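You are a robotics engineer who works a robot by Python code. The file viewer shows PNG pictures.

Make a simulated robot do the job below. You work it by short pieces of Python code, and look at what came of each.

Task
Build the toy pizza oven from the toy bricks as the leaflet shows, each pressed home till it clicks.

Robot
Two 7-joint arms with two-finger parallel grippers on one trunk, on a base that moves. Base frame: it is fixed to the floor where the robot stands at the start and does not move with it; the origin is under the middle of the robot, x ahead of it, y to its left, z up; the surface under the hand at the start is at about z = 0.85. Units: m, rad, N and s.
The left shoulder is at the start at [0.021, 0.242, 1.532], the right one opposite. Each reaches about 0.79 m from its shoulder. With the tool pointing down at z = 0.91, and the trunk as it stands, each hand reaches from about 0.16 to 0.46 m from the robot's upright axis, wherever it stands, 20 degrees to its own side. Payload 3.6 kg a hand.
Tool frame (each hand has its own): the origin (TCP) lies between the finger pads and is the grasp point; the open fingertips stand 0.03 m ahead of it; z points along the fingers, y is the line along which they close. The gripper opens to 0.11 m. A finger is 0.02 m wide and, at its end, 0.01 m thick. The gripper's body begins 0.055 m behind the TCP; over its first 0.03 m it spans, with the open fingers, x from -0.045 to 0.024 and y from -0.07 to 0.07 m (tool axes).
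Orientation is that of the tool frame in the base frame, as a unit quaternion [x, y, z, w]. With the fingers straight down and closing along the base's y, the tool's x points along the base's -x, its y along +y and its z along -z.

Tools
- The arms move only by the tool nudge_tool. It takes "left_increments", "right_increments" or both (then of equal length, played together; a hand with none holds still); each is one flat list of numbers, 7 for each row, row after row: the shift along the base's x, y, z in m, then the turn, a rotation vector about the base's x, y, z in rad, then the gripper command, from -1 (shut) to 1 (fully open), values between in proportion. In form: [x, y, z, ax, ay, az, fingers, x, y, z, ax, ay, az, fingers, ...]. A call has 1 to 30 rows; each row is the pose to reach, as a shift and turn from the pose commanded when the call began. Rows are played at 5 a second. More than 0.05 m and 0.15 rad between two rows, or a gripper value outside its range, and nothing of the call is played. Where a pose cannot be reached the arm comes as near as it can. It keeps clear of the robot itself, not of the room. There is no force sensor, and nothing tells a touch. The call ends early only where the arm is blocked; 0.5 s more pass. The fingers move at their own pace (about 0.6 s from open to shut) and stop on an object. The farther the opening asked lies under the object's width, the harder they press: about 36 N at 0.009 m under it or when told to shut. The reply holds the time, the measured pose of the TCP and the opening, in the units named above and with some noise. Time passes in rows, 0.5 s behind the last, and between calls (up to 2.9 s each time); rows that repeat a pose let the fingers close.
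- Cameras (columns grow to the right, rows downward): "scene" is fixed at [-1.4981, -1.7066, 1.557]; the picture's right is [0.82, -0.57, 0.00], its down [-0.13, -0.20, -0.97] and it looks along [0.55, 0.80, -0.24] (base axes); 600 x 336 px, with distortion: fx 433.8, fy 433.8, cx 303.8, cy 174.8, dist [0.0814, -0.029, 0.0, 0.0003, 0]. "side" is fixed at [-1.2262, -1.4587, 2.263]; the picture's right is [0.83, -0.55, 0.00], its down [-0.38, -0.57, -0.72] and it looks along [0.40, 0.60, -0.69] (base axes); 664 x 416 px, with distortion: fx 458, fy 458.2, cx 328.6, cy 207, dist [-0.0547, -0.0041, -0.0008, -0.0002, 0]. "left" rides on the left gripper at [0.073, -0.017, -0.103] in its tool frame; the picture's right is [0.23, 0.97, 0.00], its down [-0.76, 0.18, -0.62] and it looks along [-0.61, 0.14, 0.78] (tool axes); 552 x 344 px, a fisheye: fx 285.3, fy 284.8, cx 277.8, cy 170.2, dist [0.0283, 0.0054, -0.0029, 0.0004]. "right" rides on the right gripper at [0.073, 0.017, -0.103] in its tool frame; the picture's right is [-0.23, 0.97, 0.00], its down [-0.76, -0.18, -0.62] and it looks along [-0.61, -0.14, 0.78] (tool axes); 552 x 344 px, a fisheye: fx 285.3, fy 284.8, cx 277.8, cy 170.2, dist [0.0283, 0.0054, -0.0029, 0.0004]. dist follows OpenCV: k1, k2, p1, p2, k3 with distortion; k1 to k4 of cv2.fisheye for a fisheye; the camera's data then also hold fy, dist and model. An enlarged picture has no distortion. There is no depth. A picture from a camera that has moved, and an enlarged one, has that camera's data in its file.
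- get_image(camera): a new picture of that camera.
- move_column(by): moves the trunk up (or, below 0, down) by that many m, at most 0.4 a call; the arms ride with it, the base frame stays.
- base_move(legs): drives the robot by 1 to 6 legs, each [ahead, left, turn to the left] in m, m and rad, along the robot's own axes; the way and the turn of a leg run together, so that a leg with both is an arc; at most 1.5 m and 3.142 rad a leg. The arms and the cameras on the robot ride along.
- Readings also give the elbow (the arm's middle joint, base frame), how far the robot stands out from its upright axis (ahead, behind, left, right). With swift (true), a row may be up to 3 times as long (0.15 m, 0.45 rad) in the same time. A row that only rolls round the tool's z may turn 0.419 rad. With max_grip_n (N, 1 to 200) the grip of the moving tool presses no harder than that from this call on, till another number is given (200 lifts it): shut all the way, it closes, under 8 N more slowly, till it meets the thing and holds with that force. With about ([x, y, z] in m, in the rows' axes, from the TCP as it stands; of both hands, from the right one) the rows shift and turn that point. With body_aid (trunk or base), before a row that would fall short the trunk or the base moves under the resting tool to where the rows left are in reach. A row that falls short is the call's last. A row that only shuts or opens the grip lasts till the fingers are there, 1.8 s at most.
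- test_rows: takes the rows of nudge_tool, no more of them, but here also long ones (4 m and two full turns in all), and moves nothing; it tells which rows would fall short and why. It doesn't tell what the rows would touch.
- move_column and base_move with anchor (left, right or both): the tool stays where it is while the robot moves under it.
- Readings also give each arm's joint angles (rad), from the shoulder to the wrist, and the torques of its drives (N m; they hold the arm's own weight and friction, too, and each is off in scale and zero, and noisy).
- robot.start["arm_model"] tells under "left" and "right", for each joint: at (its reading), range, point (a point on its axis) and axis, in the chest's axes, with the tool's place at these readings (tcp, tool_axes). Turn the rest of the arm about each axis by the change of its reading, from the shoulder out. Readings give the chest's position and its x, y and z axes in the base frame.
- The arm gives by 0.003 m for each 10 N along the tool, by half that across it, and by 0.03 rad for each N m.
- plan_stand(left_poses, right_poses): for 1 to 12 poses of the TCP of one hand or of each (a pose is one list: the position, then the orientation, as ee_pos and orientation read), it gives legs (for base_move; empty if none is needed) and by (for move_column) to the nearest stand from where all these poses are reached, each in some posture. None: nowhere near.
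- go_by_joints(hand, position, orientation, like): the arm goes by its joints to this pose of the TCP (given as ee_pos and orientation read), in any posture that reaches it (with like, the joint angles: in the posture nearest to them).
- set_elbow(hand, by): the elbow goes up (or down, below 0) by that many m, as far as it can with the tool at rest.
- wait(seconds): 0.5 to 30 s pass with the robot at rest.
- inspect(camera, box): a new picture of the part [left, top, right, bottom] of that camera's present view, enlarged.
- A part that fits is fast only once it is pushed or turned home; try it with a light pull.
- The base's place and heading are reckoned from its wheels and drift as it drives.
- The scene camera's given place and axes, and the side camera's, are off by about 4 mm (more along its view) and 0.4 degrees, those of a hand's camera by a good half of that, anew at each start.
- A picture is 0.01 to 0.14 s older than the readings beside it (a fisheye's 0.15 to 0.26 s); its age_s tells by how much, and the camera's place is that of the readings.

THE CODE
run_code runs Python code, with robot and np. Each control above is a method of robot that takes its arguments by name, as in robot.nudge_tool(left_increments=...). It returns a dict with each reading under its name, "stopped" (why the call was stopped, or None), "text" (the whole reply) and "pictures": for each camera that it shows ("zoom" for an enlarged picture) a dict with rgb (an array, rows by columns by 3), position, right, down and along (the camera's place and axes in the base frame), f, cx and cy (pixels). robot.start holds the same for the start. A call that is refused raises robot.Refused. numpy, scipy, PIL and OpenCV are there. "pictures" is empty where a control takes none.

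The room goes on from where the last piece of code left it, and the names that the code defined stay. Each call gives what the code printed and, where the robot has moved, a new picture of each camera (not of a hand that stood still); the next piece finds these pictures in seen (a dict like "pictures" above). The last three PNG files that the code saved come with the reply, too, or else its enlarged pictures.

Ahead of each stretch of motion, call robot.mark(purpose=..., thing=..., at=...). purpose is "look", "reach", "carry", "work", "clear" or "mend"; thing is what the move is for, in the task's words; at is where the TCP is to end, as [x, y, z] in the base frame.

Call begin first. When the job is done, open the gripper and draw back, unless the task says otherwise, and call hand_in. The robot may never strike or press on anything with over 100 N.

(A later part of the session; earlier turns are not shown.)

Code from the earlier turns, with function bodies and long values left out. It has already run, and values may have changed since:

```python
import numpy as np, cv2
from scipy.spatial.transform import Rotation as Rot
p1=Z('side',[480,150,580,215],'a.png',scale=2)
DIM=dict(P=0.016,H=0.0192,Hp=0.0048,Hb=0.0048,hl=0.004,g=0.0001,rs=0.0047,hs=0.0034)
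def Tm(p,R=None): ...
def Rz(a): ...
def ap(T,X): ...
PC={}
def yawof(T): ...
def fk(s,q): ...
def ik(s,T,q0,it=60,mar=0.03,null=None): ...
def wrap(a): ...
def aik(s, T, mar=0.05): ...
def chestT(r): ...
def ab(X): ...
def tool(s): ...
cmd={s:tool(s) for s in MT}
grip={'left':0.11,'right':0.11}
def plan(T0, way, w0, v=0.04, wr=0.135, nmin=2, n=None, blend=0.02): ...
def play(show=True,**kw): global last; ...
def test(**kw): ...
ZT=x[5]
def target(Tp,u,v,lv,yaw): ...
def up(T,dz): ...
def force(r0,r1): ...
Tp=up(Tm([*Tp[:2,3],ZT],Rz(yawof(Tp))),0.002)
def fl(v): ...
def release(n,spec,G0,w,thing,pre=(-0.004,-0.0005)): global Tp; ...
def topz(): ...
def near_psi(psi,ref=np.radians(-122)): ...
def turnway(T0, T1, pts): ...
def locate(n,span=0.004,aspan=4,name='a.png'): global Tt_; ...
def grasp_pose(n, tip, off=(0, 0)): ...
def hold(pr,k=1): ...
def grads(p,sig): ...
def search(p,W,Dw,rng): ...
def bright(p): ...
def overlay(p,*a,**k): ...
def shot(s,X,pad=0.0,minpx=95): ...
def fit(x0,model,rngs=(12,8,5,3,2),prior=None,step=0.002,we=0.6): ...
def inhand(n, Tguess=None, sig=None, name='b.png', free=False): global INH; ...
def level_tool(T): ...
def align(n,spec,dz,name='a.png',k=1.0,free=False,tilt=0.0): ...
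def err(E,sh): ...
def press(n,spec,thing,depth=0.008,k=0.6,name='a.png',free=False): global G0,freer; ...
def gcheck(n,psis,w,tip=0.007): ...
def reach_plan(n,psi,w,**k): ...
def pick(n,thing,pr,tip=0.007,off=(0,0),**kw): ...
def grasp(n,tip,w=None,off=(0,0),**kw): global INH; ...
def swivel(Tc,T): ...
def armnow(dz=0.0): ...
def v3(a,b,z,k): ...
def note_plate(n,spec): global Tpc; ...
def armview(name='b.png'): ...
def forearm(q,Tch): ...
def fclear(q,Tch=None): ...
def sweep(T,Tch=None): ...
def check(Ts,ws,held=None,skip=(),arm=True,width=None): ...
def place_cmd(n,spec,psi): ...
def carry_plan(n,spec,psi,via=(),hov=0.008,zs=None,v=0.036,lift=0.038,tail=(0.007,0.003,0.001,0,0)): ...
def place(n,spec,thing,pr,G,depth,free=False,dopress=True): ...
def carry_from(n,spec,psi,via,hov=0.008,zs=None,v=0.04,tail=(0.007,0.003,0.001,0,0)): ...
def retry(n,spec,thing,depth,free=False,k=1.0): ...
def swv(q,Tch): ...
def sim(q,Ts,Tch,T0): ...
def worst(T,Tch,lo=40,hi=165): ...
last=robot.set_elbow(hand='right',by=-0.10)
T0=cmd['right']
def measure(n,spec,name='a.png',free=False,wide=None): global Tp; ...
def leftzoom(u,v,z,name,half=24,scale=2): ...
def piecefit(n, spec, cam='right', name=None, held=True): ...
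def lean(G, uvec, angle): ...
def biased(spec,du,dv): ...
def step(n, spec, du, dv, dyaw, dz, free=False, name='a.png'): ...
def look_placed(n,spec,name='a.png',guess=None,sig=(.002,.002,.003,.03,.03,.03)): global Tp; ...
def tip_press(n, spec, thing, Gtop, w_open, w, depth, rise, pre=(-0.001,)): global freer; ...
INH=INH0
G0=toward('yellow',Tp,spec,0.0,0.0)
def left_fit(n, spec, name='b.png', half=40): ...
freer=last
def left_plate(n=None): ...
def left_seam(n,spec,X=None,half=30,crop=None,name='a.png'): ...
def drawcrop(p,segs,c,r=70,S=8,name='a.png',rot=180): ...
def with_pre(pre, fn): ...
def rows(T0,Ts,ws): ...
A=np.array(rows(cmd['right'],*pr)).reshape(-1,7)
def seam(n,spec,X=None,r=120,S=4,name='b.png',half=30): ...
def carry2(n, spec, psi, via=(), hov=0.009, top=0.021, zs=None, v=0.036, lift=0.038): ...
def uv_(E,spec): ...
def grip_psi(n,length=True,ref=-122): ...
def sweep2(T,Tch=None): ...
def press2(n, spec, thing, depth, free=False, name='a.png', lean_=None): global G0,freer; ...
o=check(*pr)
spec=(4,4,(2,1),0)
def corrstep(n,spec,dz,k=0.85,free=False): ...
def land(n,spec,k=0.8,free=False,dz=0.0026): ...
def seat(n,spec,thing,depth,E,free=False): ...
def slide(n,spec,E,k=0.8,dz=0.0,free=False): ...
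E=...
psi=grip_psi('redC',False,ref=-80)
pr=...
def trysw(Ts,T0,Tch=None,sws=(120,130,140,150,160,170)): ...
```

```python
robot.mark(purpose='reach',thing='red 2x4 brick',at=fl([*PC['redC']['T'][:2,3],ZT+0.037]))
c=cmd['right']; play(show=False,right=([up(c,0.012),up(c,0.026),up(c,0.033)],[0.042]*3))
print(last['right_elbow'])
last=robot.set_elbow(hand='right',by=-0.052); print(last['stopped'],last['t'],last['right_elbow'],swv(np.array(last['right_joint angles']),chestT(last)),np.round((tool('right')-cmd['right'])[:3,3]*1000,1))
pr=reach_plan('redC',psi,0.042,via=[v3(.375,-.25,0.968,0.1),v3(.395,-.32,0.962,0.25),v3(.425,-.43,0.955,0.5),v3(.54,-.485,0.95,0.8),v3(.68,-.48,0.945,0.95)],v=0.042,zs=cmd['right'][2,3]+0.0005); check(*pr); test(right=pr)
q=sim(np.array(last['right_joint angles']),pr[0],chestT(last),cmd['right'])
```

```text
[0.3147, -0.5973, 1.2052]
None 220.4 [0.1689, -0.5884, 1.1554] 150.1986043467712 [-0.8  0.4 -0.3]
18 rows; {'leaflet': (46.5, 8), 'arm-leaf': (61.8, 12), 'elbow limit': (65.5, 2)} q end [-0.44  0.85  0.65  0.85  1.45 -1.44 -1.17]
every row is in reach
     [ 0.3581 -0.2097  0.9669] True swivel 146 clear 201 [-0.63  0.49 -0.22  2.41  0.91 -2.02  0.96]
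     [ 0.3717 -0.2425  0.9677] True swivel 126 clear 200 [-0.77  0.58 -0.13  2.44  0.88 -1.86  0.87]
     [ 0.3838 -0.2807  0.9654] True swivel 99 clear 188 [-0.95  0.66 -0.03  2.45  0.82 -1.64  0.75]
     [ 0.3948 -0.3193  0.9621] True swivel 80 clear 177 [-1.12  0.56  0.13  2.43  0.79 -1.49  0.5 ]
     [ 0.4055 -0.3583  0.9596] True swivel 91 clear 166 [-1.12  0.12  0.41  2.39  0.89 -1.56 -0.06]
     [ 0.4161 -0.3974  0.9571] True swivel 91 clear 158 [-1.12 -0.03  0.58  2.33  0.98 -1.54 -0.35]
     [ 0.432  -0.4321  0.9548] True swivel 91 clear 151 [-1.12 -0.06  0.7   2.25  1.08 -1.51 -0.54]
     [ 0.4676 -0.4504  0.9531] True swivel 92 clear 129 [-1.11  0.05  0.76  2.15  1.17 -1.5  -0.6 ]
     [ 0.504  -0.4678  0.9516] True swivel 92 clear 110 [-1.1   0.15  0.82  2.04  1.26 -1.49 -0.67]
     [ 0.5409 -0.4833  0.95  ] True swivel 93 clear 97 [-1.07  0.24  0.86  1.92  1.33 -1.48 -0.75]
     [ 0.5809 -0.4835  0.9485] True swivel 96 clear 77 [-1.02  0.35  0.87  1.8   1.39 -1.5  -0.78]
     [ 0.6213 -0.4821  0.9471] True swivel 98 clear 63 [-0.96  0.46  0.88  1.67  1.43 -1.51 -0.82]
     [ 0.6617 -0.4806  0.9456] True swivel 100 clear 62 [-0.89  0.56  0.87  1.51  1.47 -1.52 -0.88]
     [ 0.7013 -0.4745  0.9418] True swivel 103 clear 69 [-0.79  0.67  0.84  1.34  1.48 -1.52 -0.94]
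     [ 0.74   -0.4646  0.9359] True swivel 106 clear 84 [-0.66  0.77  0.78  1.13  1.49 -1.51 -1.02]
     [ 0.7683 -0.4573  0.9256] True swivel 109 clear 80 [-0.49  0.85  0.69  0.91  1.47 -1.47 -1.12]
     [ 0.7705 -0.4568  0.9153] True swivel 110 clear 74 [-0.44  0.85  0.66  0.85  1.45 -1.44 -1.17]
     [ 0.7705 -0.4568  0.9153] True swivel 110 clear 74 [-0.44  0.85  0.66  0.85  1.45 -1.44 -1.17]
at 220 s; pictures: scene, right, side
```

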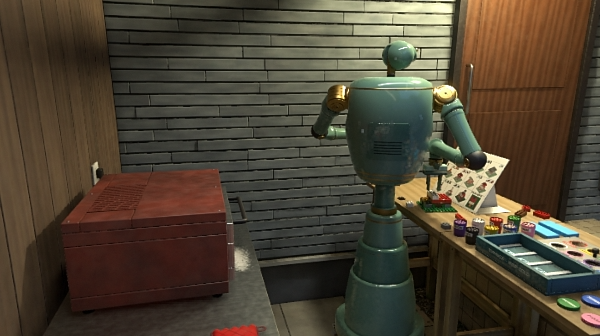

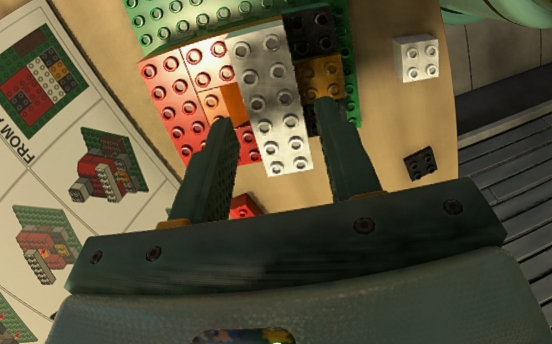

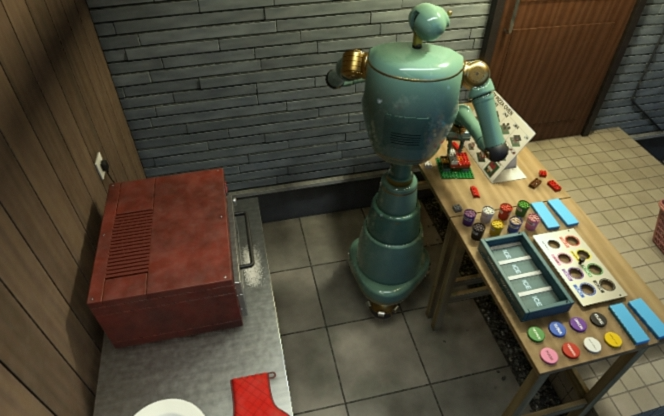

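```python
ok=pick('redC','red 2x4 brick',pr,0.009); print(ok,swv(np.array(last['right_joint angles']),chestT(last)),fclear(np.array(last['right_joint angles'])))
spec=(4,7,(2,1),90)
if ok:
    pr,G=carry2('redC',biased(spec,0,3.0),np.radians(-32),via=[v3(.68,-.48,0.94,0.0),v3(.54,-.485,0.948,0.1),v3(.42,-.43,0.955,0.4),v3(.40,-.32,0.972,0.75)],v=0.042,hov=0.010); print(np.degrees(yawof(G))); check(*pr,held='redC',width=0.031); test(right=pr)
    q=sim(np.array(last['right_joint angles']),pr[0],chestT(last),cmd['right'])
```

```text
right t 224.6 pos [ 0.5556 -0.7032  0.9163] err mm [1.2 0.3 0.9] mrad [-0.4  3.7 -2.3] w 0.0421 q [-0.339, 0.782, 0.822, 0.841, 1.283, -1.56, -1.189] tau [-1.35, 14.13, 3.62, 3.82, -0.17, 0.0, 0.03] elbow [ 0.4991 -0.4505  1.1996] chest z 1.402
redC at [ 0.556  -0.7018  0.8474] -103.0 moved [ 1.6  1.7 -1.9] -0.0 tilt [-0.1  1.3] fit 216 111 0.41
right t 226.2 pos [ 0.5557 -0.7024  0.8858] err mm [ 0.7 -0.3  0.3] mrad [-1.4  4.8  2.7] w 0.03 q [-0.225, 0.801, 0.747, 0.648, 1.22, -1.424, -1.321] tau [-0.75, 14.67, 2.81, 3.75, -0.08, -0.1, 0.05] elbow [ 0.5109 -0.4326  1.199 ] chest z 1.402
redC in hand [ 0.18 -0.   36.23] turn [ 0.1 -0.6  1.8] fit 180 105 0.33
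True 125.58394589251428 0.04898760092090507
-32.97908386173834
24 rows; {'leaflet': (36.4, 8), 'arm-leaf': (56.3, 0), 'elbow limit': (55.4, 14), 'redB': (5.1, 23), 'red26': (4.0, 23), 'orange': (4.1, 23), 'white26': (4.9, 19), 'redA': (5.3, 23)} q end [-0.59 -0.03  0.21  2.29  0.8  -2.08 -1.24]
every row is in reach
     [ 0.7705 -0.4552  0.8978] True swivel 125 clear 56 [-0.29  0.78  0.78  0.75  1.25 -1.48 -1.26]
     [ 0.7614 -0.4577  0.9247] True swivel 123 clear 70 [-0.41  0.74  0.86  0.96  1.31 -1.6  -1.13]
     [ 0.7242 -0.4679  0.9319] True swivel 120 clear 76 [-0.56  0.63  0.93  1.2   1.35 -1.66 -1.04]
     [ 0.6865 -0.478   0.9387] True swivel 117 clear 65 [-0.67  0.52  0.98  1.39  1.37 -1.7  -0.98]
     [ 0.6471 -0.4812  0.9419] True swivel 115 clear 60 [-0.75  0.41  0.99  1.56  1.37 -1.71 -0.96]
     [ 0.6073 -0.4826  0.9442] True swivel 112 clear 66 [-0.82  0.31  1.    1.7   1.36 -1.7  -0.97]
     [ 0.5675 -0.484   0.9464] True swivel 109 clear 83 [-0.88  0.2   0.99  1.83  1.33 -1.69 -0.99]
     [ 0.5288 -0.4798  0.9487] True swivel 106 clear 101 [-0.93  0.09  0.97  1.95  1.3  -1.67 -1.04]
     [ 0.4925 -0.4632  0.9508] True swivel 104 clear 116 [-0.97 -0.    0.91  2.07  1.24 -1.65 -1.11]
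     [ 0.4562 -0.4466  0.9529] True swivel 101 clear 136 [-1.01 -0.1   0.85  2.18  1.16 -1.63 -1.2 ]
     [ 0.4223 -0.4284  0.9553] True swivel 98 clear 158 [-1.04 -0.19  0.77  2.27  1.07 -1.61 -1.29]
     [ 0.4135 -0.3944  0.9605] True swivel 103 clear 161 [-1.02 -0.18  0.68  2.35  1.   -1.67 -1.29]
     [ 0.4071 -0.3589  0.966 ] True swivel 111 clear 168 [-0.98 -0.17  0.58  2.41  0.95 -1.76 -1.29]
     [ 0.4009 -0.3233  0.9713] True swivel 125 clear 176 [-0.92 -0.14  0.48  2.45  0.9  -1.87 -1.28]
     [ 0.4013 -0.2842  0.9739] True swivel 145 clear 177 [-0.81 -0.11  0.4   2.46  0.89 -2.01 -1.24]
     [ 0.4027 -0.2445  0.976 ] True swivel 162 clear 177 [-0.68 -0.09  0.31  2.44  0.89 -2.16 -1.2 ]
     [ 0.4039 -0.2126  0.9746] True swivel 171 clear 175 [-0.58 -0.08  0.25  2.4   0.89 -2.25 -1.19]
     [ 0.404  -0.2095  0.9658] True swivel 171 clear 171 [-0.58 -0.06  0.23  2.36  0.86 -2.21 -1.21]
     [ 0.404  -0.2095  0.9591] True swivel 170 clear 167 [-0.58 -0.05  0.23  2.34  0.84 -2.16 -1.22]
     [ 0.404  -0.2095  0.9528] True swivel 169 clear 164 [-0.58 -0.04  0.22  2.32  0.82 -2.13 -1.24]
     [ 0.404  -0.2095  0.9482] True swivel 169 clear 162 [-0.59 -0.04  0.21  2.31  0.81 -2.1  -1.24]
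     [ 0.404  -0.2095  0.9457] True swivel 168 clear 161 [-0.59 -0.03  0.21  2.3   0.8  -2.09 -1.25]
     [ 0.404  -0.2095  0.9448] True swivel 168 clear 160 [-0.59 -0.03  0.21  2.3   0.8  -2.08 -1.25]
     [ 0.404  -0.2095  0.9448] True swivel 168 clear 160 [-0.59 -0.03  0.21  2.3   0.8  -2.08 -1.25]
at 226 s; pictures: scene, right, side, a.png, b.png
```

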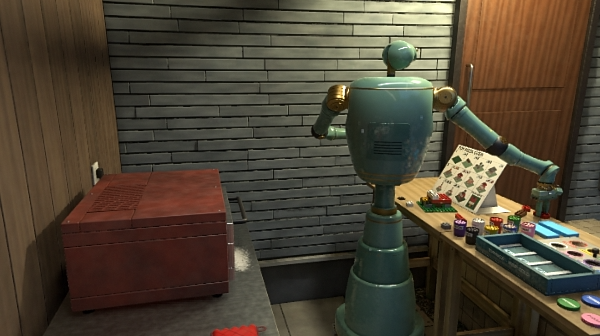

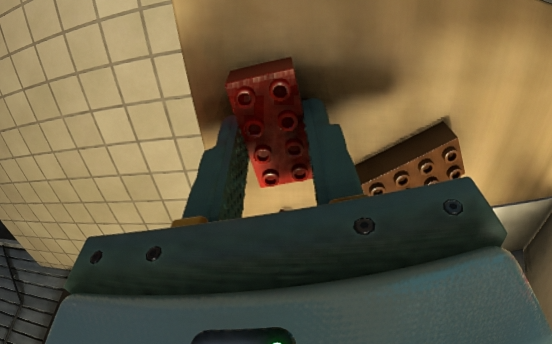

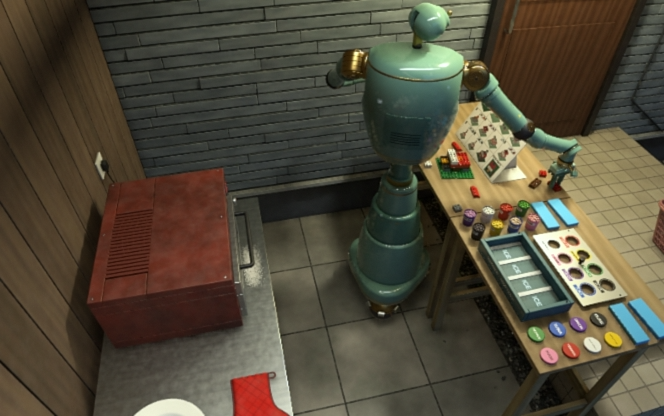

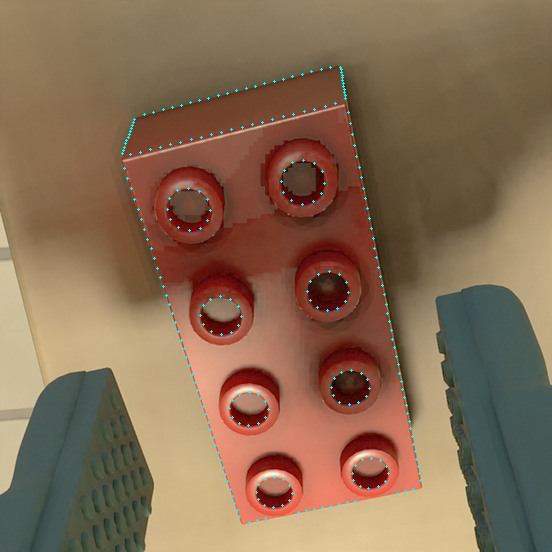

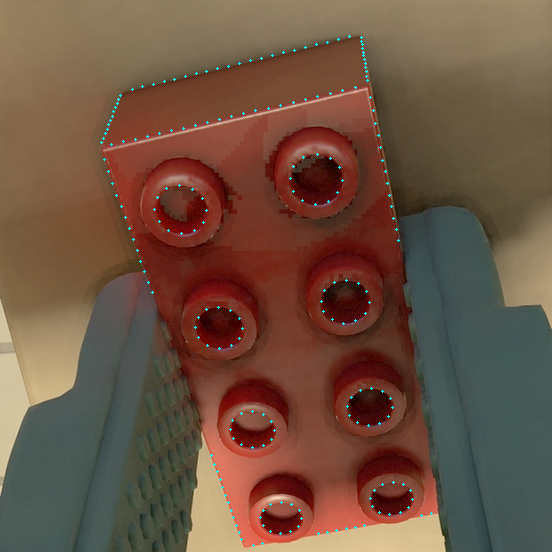

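```python
am=robot.start['arm_model']['right']; print([j['range'] for j in (am['joints'] if 'joints' in am else am)])
robot.mark(purpose='carry',thing='red 2x4 brick',at=fl(place_cmd('redC',spec,np.radians(-32))[:3,3]))
T0=cmd['right']; G=place_cmd('redC',biased(spec,0,3.0),np.radians(-32))
A=turnway(T0,G,[(*T0[:2,3],T0[2,3]+0.038,0),v3(.68,-.48,0.94,0.0),v3(.54,-.485,0.948,0.1),v3(.46,-.45,0.953,0.28)])
p1=plan(T0,[(T,0.0) for T in A],0.0,blend=0.016,v=0.042); o=check(*p1,held='redC',width=0.031)
if o['arm-leaf'][0]>0.04:
    r=play(right=p1); print(swv(np.array(last['right_joint angles']),chestT(last)))
    T0=cmd['right']; A=turnway(T0,G,[v3(.415,-.41,0.958,0.25),v3(.40,-.32,0.972,0.65),(*G[:2,3],0.977,1.0)])+[up(G,0.031)]
    Ts,ws=plan(T0,[(T,0.0) for T in A],0.0,blend=0.016,v=0.042); Ts=Ts+[up(G,0.010+d*0.021) for d in (0.68,0.38,0.16,0.04,0,0)]; p2=(Ts,np.zeros(len(Ts)))
    o=check(*p2,held='redC',width=0.031); t=test(right=p2)
    if not r['stopped'] and 'every row' in t['text'] and o['leaflet'][0]>0.025:
        play(right=p2); E=measure('redC',spec,free=True); uv_(E,spec)
```

```text
Traceback (most recent call last):
  File "code144", line 1, in <module>
    am=robot.start['arm_model']['right']; print([j['range'] for j in (am['joints'] if 'joints' in am else am)])
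                                                 ~^^^^^^^^^
TypeError: string indices must be integers, not 'str'
at 226 s; pictures: none, as the robot has not moved
```

```python
print(am['range'] if 'range' in am else am.keys())
robot.mark(purpose='carry',thing='red 2x4 brick',at=fl(place_cmd('redC',spec,np.radians(-32))[:3,3]))
T0=cmd['right']; G=place_cmd('redC',biased(spec,0,3.0),np.radians(-32))
A=turnway(T0,G,[(*T0[:2,3],T0[2,3]+0.038,0),v3(.68,-.48,0.94,0.0),v3(.54,-.485,0.948,0.1),v3(.46,-.45,0.953,0.28)])
p1=plan(T0,[(T,0.0) for T in A],0.0,blend=0.016,v=0.042); o=check(*p1,held='redC',width=0.031)
if o['arm-leaf'][0]>0.04:
    r=play(right=p1); print(swv(np.array(last['right_joint angles']),chestT(last)))
    T0=cmd['right']; A=turnway(T0,G,[v3(.415,-.41,0.958,0.25),v3(.40,-.32,0.972,0.65),(*G[:2,3],0.977,1.0)])+[up(G,0.031)]
    Ts,ws=plan(T0,[(T,0.0) for T in A],0.0,blend=0.016,v=0.042); Ts=Ts+[up(G,0.010+d*0.021) for d in (0.68,0.38,0.16,0.04,0,0)]; p2=(Ts,np.zeros(len(Ts)))
    o=check(*p2,held='redC',width=0.031); t=test(right=p2)
    if not r['stopped'] and 'every row' in t['text'] and o['leaflet'][0]>0.025:
        play(right=p2); E=measure('redC',spec,free=True); uv_(E,spec)
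```

```text
[[-1.15192, 2.96706], [-0.40143, 2.56563], [-2.56563, 2.56563], [0.03491, 2.51327], [-2.86234, 2.86234], [-2.86234, 2.86234], [-3.00197, 3.00197]]
11 rows; {'leaflet': (37.4, 8), 'arm-leaf': (56.1, 0), 'elbow limit': (346.3, 10)} q end [-1.   -0.09  0.86  2.17  1.17 -1.64 -1.17]
right t 228.8 pos [ 0.2631 -0.584   0.9518] err mm [-4.   1.5 -1.2] mrad [-0.   0.5  4.9] w 0.03 q [-0.922, -0.159, 0.925, 2.168, 1.164, -1.719, -1.22] tau [-7.41, 2.49, 3.78, 4.45, -0.01, -0.14, 0.04] elbow [ 0.1824 -0.5224  1.2062] chest z 1.4023
108.60700406485292
15 rows; {'leaflet': (64.9, 0), 'arm-leaf': (138.6, 0), 'elbow limit': (57.8, 5), 'redB': (5.1, 14), 'red26': (4.0, 14), 'orange': (4.1, 14), 'white26': (4.9, 10), 'redA': (5.3, 14)} q end [-0.57 -0.12  0.26  2.29  0.76 -2.09 -1.35]
every row is in reach
right t 232.0 pos [ 0.3016 -0.3401  0.9445] err mm [ 0.1  0.8 -0.4] mrad [-1.8 -0.7  2. ] w 0.03 q [-0.578, -0.059, 0.225, 2.295, 0.794, -2.094, -1.276] tau [-1.08, 1.08, 0.4, 5.8, -0.17, 0.01, -0.02] elbow [ 0.233  -0.4432  1.1282] chest z 1.4017
redC in hand [-0.04 -0.01 36.54] turn [ 0.  -4.1  1.7] fit 180 114 0.17
  plate moved [ 1.36  0.11 -0.9 ] [-0.2 -0.7 -2. ] 962 744 0.17 sd [0.02 0.01 0.03]
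  off place: mm [ 3.08 -0.17  8.28] tilt [3.1 1.3] yaw mrad 6.9
   du,dv,dz [0.17 3.08 8.28]
at 232 s; pictures: scene, right, side, a.png
```

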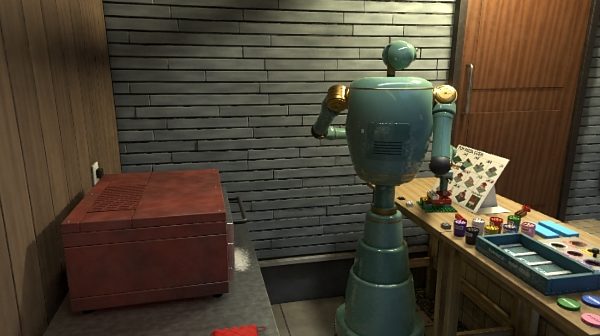

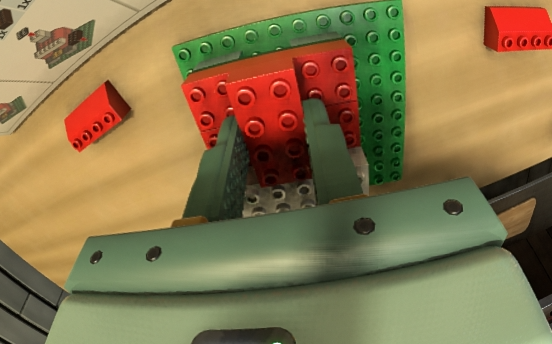

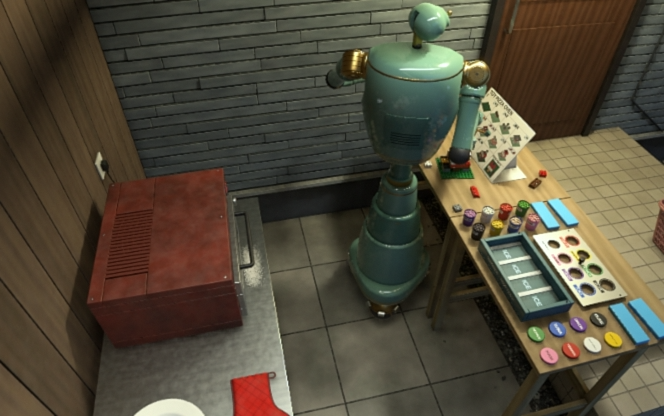

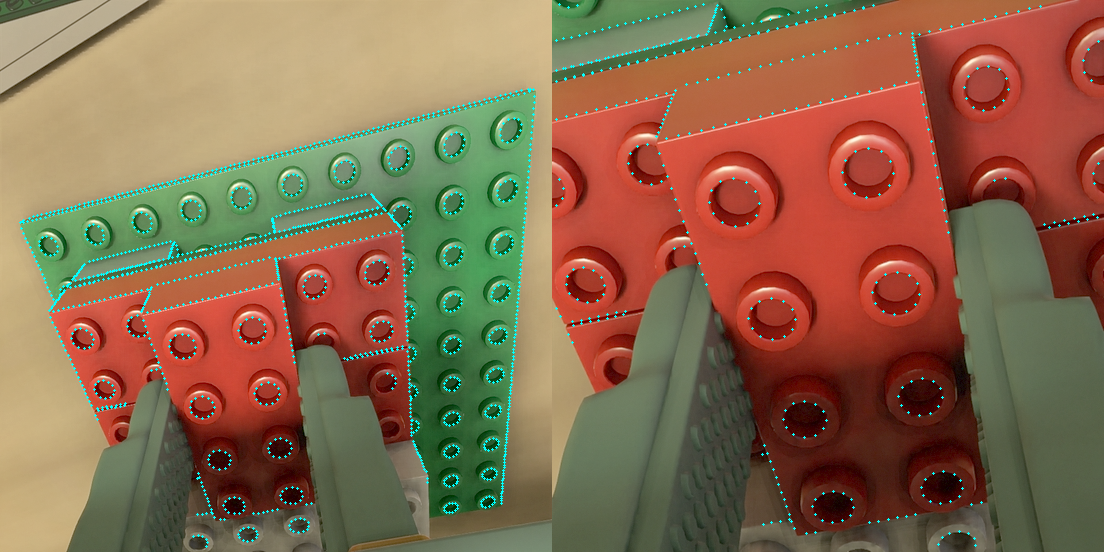

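```python
def seat2(n,spec,thing,depth,E,free=False):
    sh=PC[n]['sh']
    if err(E,sh)>0.0016: return E
    E=land(n,spec,k=0.55,free=free)
    if E[2,3]>0.0039 and 0.00045<err(E,sh)<0.0014: E=slide(n,spec,E,0.8,-0.0003,free=free)
    if err(E,sh)<0.00055 and E[2,3]<0.0046: E=press2(n,spec,thing,depth,free=free); uv_(E,spec)
    return E
E=step('redC',spec,-0.15,-2.65,-5.5,0.0058,free=True); uv_(E,spec)
E=seat2('redC',spec,'red 2x4 brick',0.0105,E,free=True); seam('redC',spec,r=170,S=3)
```

```text
redC in hand [ 0.2   0.06 36.26] turn [-0.  -1.6  2.1] fit 180 97 0.28
  plate moved [-1.5  -0.05  0.1 ] [ 0.8 -0.8  0.2] 899 722 0.16 sd [0.02 0.01 0.03]
  off place: mm [1.34 0.16 6.71] tilt [-0.4  1.7] yaw mrad -1.8
   du,dv,dz [-0.16  1.34  6.71]
redC in hand [-0.03 -0.01 36.52] turn [ 0.  -4.2  1.6] fit 180 120 0.19
  plate moved [ 1.53 -0.29 -0.27] [ 1.2 -2.3  0.3] 987 797 0.17 sd [0.02 0.01 0.03]
  off place: mm [-0.09  0.6   4.18] tilt [2.9 1.2] yaw mrad -1.7
   du,dv,dz [-0.6  -0.09  4.18]
redC in hand [-0.03 -0.01 36.53] turn [ 0.  -3.9  1.8] fit 180 122 0.19
  plate moved [-0.   -0.08 -0.28] [ 0.3 -2.   0.1] 1006 788 0.16 sd [0.02 0.01 0.03]
  off place: mm [-0.1   0.6   4.18] tilt [2.8 0.4] yaw mrad -2.0
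   du,dv,dz [-0.6  -0.1   4.18]
at 234 s; pictures: scene, right, side, a.png, b.png
```

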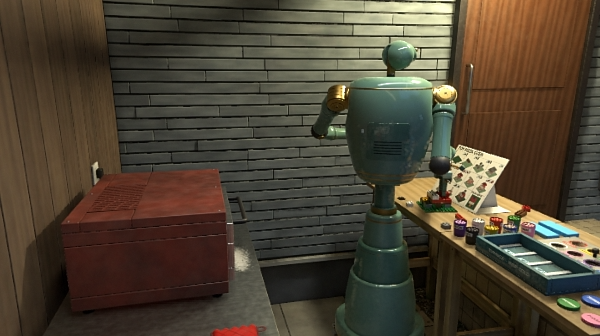

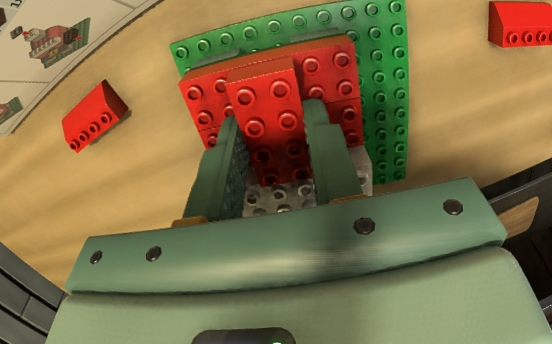

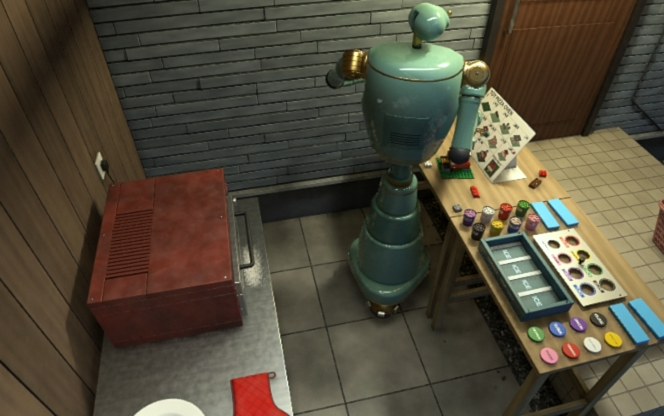

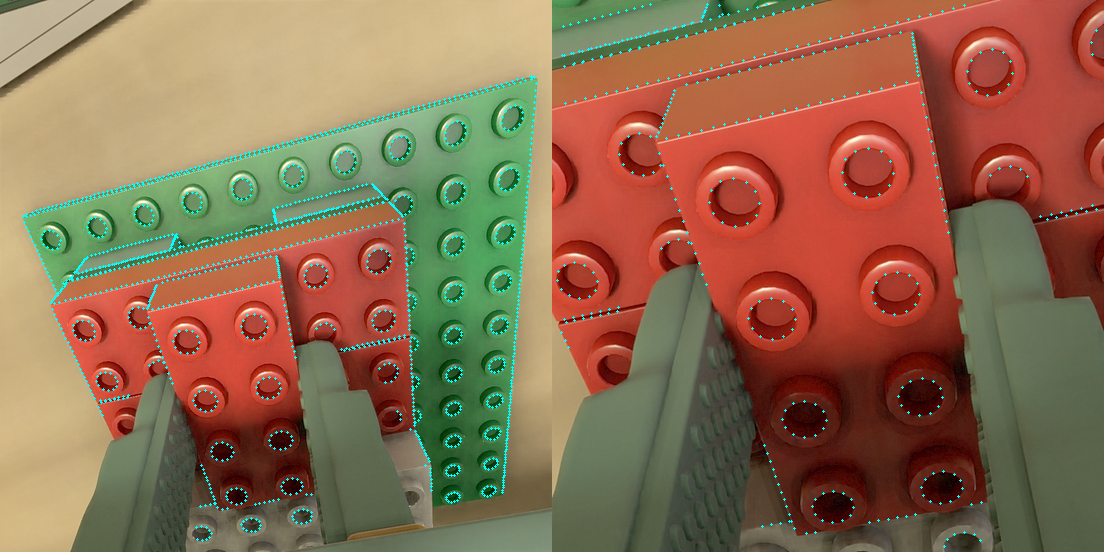

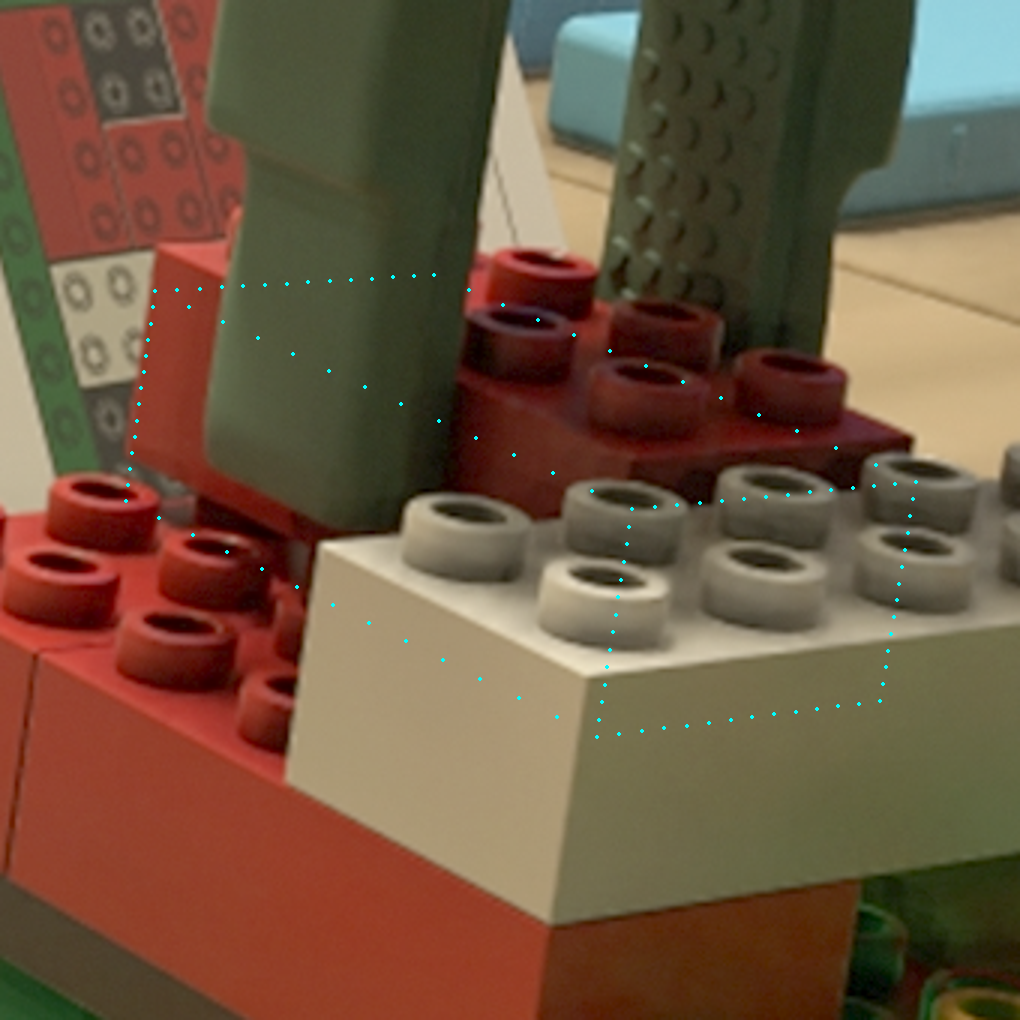

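```python
G=cmd['right'].copy(); G[:3,3]+=Rz(yawof(Tp))@[0.0005,0,0]
play(show=False,right=([up(G,0.0015),up(G,0.0008),G,G],[0.0]*4)); E=measure('redC',spec,free=True); uv_(E,spec)
if err(E,PC['redC']['sh'])<0.0005 and E[2,3]<0.0046: E=press2('redC',spec,'red 2x4 brick',0.0100,free=True); uv_(E,spec); seam('redC',spec,r=170,S=3)
```

```text
redC in hand [-0.03 -0.   36.51] turn [ 0.  -4.4  1.6] fit 180 118 0.18
  plate moved [-1.82 -0.18  0.08] [ 0.5 -0.8 -0.9] 997 771 0.16 sd [0.02 0.01 0.04]
  off place: mm [-0.03 -0.07  3.36] tilt [ 1.6 -1.3] yaw mrad 1.3
   du,dv,dz [ 0.07 -0.03  3.36]
  force [  0.7   1.6 -26.5] None
redC in hand [ 0.34  0.02 36.  ] turn [-0.1  0.2  2.6] fit 180 110 0.49
  plate moved [ 0.49  0.42 -0.37] [ 0.3  0.7 -2.5] 910 734 0.15 sd [0.02 0.02 0.04]
  off place: mm [0.32 0.   0.43] tilt [-9.1 -2.6] yaw mrad -0.4
   du,dv,dz [-0.    0.32  0.43]
at 236 s; pictures: scene, right, side, a.png, b.png
```

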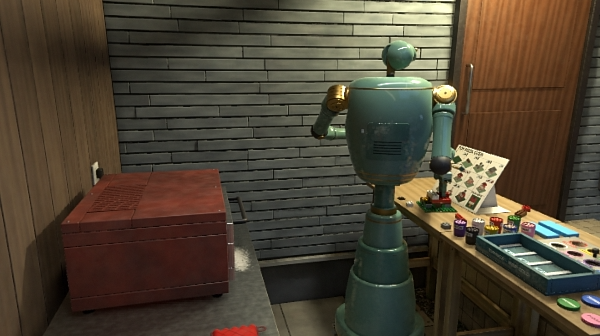

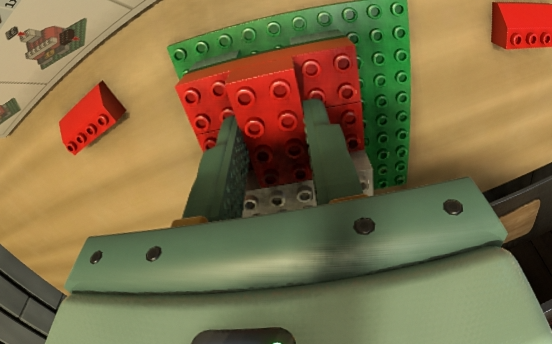

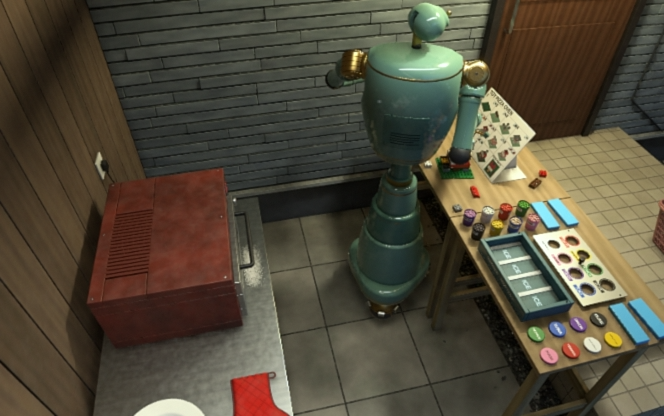

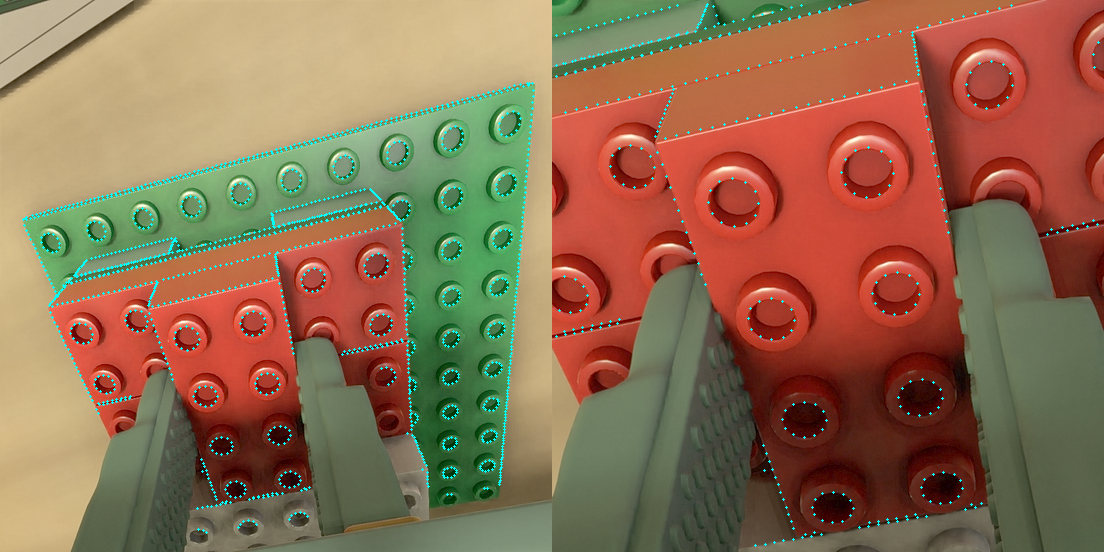

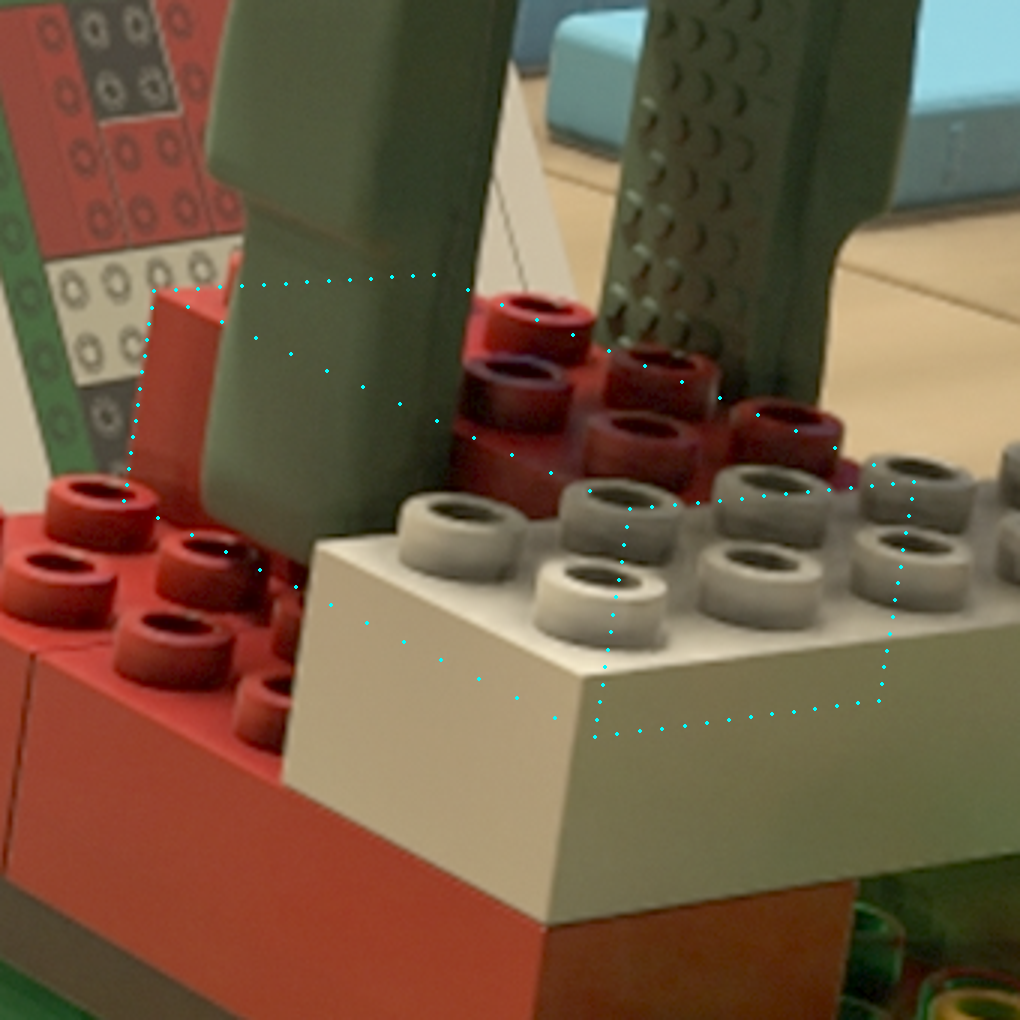

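```python
PC['redC']['T']=target(Tp,*spec)@Tm([0,0,0],Rz(np.round(wrap(yawof(PC['redC']['T'])-yawof(target(Tp,*spec)))/np.pi)*np.pi))
E=piecefit('redC',spec,name='a.png'); left_fit('redC',spec,name=None)
```

```text
redC 180 107 0.41 [0.05 0.07 0.08 2.14 1.58 0.71]
  off place: mm [ 0.2  -0.03  0.3 ] tilt [-7.6  0.3] yaw mrad -2.2
left view: rest 2105 1066 piece 82 42 [0.16 0.47 0.13 2.52 2.8  3.47]
  mm [ 0.18 -0.1  -0.01] tilt [-8.9  0.3]
at 236 s; pictures: a.png
```

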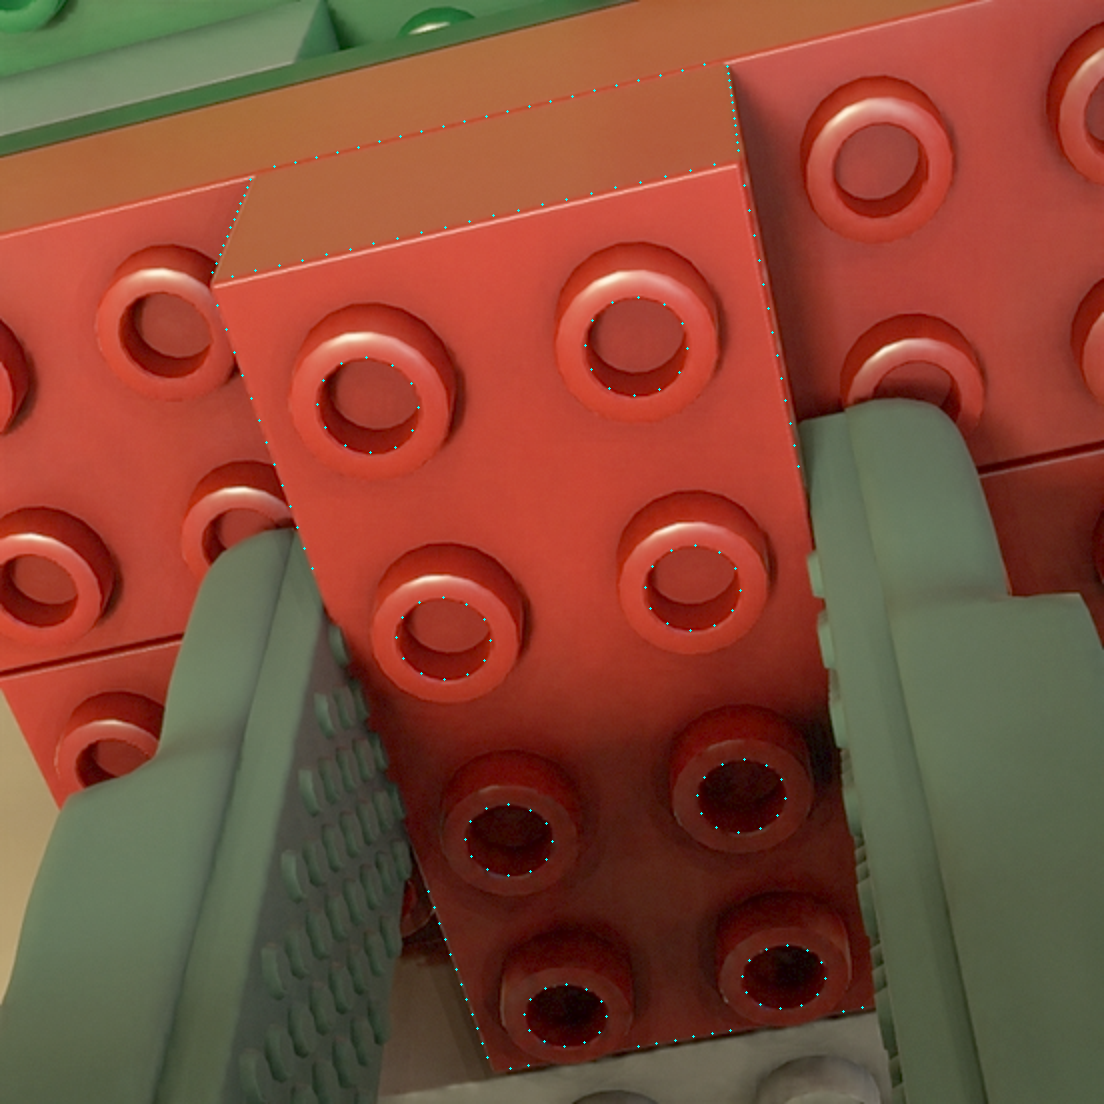

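```python
G=lean(up(G0,-0.012),Tp[:3,1],0.014)
play(show=False,right=([G,G],[0.0]*2)); print(force(freer,last)[0],last['stopped']); INH[2,3]=0.0365; INH[0,3]=0; E=measure('redC',spec,free=True); uv_(E,spec); left_fit('redC',spec,name=None)
```

```text
[  1.1   0.2 -31.3] None
redC in hand [-0.03 -0.13 36.29] turn [-0.2 -0.1  2.7] fit 180 127 0.22
  plate moved [0.81 1.31 0.38] [1.  7.2 2.7] 896 725 0.16 sd [0.02 0.02 0.04]
  off place: mm [-0.13  0.24 -0.1 ] tilt [-0.6 -8.9] yaw mrad 0.2
   du,dv,dz [-0.24 -0.13 -0.1 ]
left view: rest 2092 1031 piece 81 41 [0.15 0.47 0.13 2.82 2.84 3.38]
  mm [-0.21  0.2   0.05] tilt [-5.4 -0.7]
at 237 s; pictures: scene, side, a.png
```

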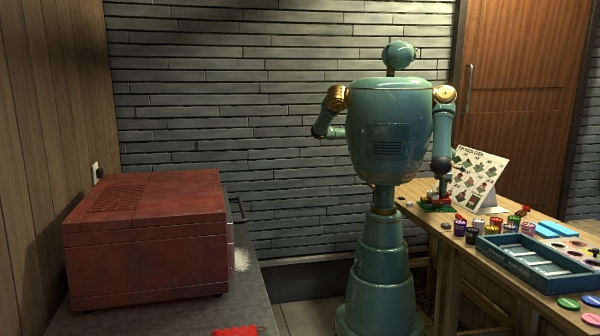

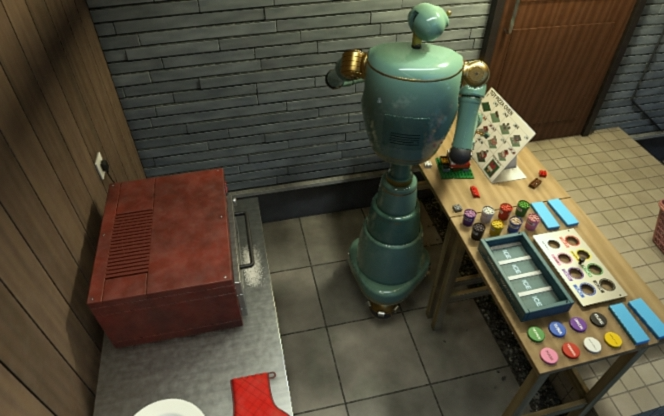

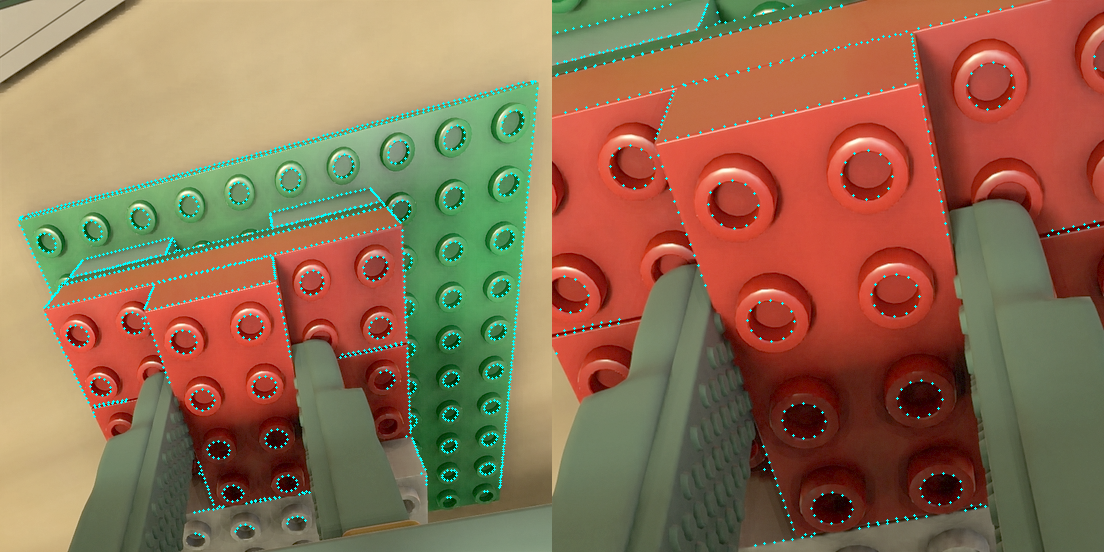

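```python
note_plate('redC',spec); release('redC',spec,G0,0.042,'red 2x4 brick')
for n in('slopeA','slopeB'):
    y=np.degrees(yawof(PC[n]['T'])); print(n,round(y,1),ab(PC[n]['T'][:3,3]))
    for sp in((2,7,(2,1),-90),(6,7,(2,1),90)):
        yt=np.degrees(yawof(target(Tp,*sp))); turn=np.degrees(wrap(np.radians(yt-y))); print('  to',sp,'turn',round(turn),'pick heading',round(-123-turn))
    gcheck(n,[grip_psi(n,True),near_psi(grip_psi(n,True)+np.pi)],0.076,0.014)
print(DIM)
```

```text
plate in command frame [ 0.2627 -0.3355  0.8471] -123.34 seen [ 0.2631 -0.3329  0.8497] -123.36
slopeA 71.7 [ 0.4503 -0.0623  0.8493]
  to (2, 7, (2, 1), -90) turn 75 pick heading -198
  to (6, 7, (2, 1), 90) turn -105 pick heading -18
-198 3 rows; {'leaflet': (26.0, 2)} q end 
-18 3 rows; {'leaflet': (26.0, 2)} q end 
slopeB 57.6 [ 0.3823 -0.4106  0.8493]
  to (2, 7, (2, 1), -90) turn 89 pick heading -212
  to (6, 7, (2, 1), 90) turn -91 pick heading -32
-32 3 rows; {'leaflet': (85.8, 2)} q end 
-212 3 rows; {'leaflet': (85.8, 2)} q end 
{'P': 0.016, 'H': np.float64(0.01890740751436172), 'Hp': np.float64(0.006086184264274286), 'Hb': np.float64(0.006086184264274286), 'hl': np.float64(0.006759940501412173), 'g': np.float64(0.0003113342783241088), 'rs': 0.0047, 'hs': 0.0042, 'ri': 0.00294, 'hi': 0.0042}
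at 238 s; pictures: scene, right, side
```

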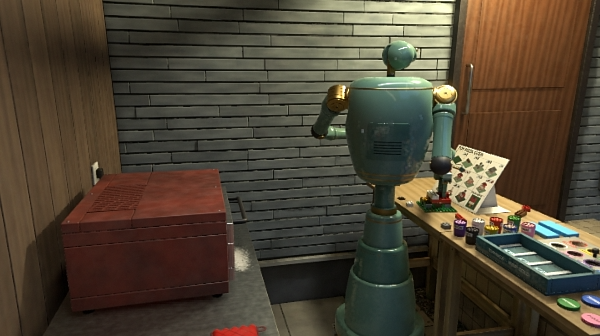

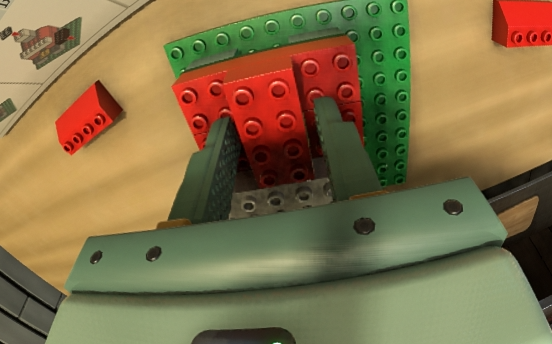

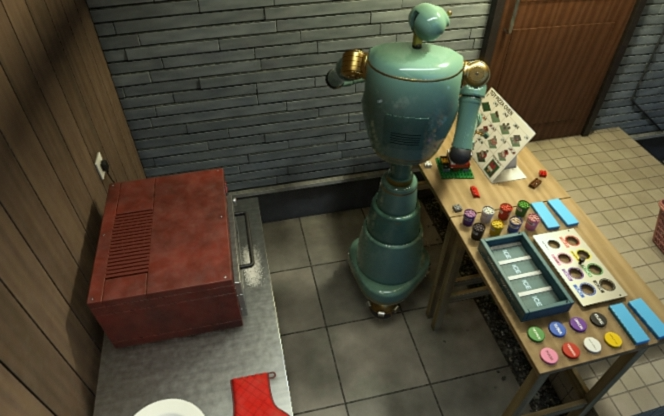

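```python
def pick_high(n,thing,pr,tip,off=(0,0)):
    global INH
    robot.mark(purpose='reach',thing=thing,at=fl([*PC[n]['T'][:2,3],ZT+0.03+tip]))
    r=play(right=pr)
    if r['stopped']: return False
    T,ok=locate(n)
    if not(ok>0.4 and abs(T[2,3]-ZT)<0.0035): return False
    w=grip['right']; G=grasp_pose(n,tip+0.001,off); dz=cmd['right'][2,3]-G[2,3]
    Ts,ws=plan(cmd['right'],[(up(G,dz*0.65),w),(G,w)],w,v=0.018,blend=0.006); play(show=False,right=hold((Ts,ws)))
    T,ok=locate(n,name=None); I=np.linalg.inv(Tt_)@T; print('before closing',np.round(I[:3,3]*1000,2))
    if ok<0.4: return False
    d=(0.03+tip)-I[2,3]; INH=I.copy()
    if abs(d)>0.0007: G=up(cmd['right'],d); INH[2,3]+=d; play(show=False,right=([G,G],[w,0.0]))
    else: play(show=False,right=([cmd['right']],[0.0]))
    inhand(n,name='b.png',free=True); print('w',last['right_gripper_width']); return True
psi=np.radians(-32.4)
pr=with_pre([(up(cmd['right'],0.012),0.042)],lambda:reach_plan('slopeB',psi,0.076,zs=0.967,v=0.036,via=[v3(.40,-.27,0.966,0.3)])); pr[1][:3]=0.042; o=check(*pr); t=test(right=pr)
for T,w in zip(*pr): print(ab(T[:3,3]),round(np.degrees(near_psi(yawof(T)))),round(w,3))
if 'every row' in t['text'] and min(v for k,(v,i) in o.items())>0.002:
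    ok=pick_high('slopeB','red roof slope',pr,0.0139,(0,0.005)); print(ok)
```

```text
11 rows; {'leaflet': (87.6, 0), 'redA': (3.5, 0), 'orange': (6.5, 0), 'red26': (3.5, 0), 'redB': (3.5, 0), 'redC': (2.3, 1), 'arm-leaf': (163.7, 0), 'elbow limit': (94.8, 3)} q end [-1.11 -0.15  0.52  2.21  0.83 -1.36 -1.96]
every row is in reach
[ 0.4006 -0.2097  0.9461] -33 0.042
[ 0.4006 -0.2104  0.9555] -33 0.042
[ 0.4004 -0.2279  0.9666] -33 0.042
[ 0.4    -0.2605  0.966 ] -33 0.076
[ 0.3971 -0.2927  0.9604] -33 0.076
[ 0.3931 -0.3246  0.9525] -33 0.076
[ 0.3891 -0.3565  0.9447] -33 0.076
[ 0.3851 -0.3884  0.9368] -32 0.076
[ 0.3825 -0.4091  0.9241] -32 0.076
[ 0.3823 -0.4106  0.9153] -32 0.076
[ 0.3823 -0.4106  0.9153] -32 0.076
right t 240.4 pos [ 0.2094 -0.5192  0.9156] err mm [0.4 1.5 0.2] mrad [-1.6 -2.9  4.3] w 0.0764 q [-1.114, -0.14, 0.511, 2.215, 0.827, -1.361, -1.946] tau [-7.5, 0.46, 2.42, 4.63, -0.18, -0.03, 0.02] elbow [ 0.1706 -0.5448  1.2498] chest z 1.4017
slopeB at [ 0.2084 -0.5203  0.8483] 57.6 moved [-0.5  0.4 -1. ] 0.05 tilt [ 2.8 -1. ] fit 210 164 0.36
slopeB at [ 0.2092 -0.5203  0.8456] 57.57 moved [ 0.8  0.1 -3.7] -0.03 tilt [ 3.7 -0.6] fit 205 142 0.27
before closing [ 4.69 -0.63 48.26]
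slopeB in hand [ 5.82  0.04 41.11] turn [ -0.2 -11.9   0.7] fit 183 139 0.15
w 0.0625
True
at 242 s; pictures: scene, right, side, a.png, b.png
```

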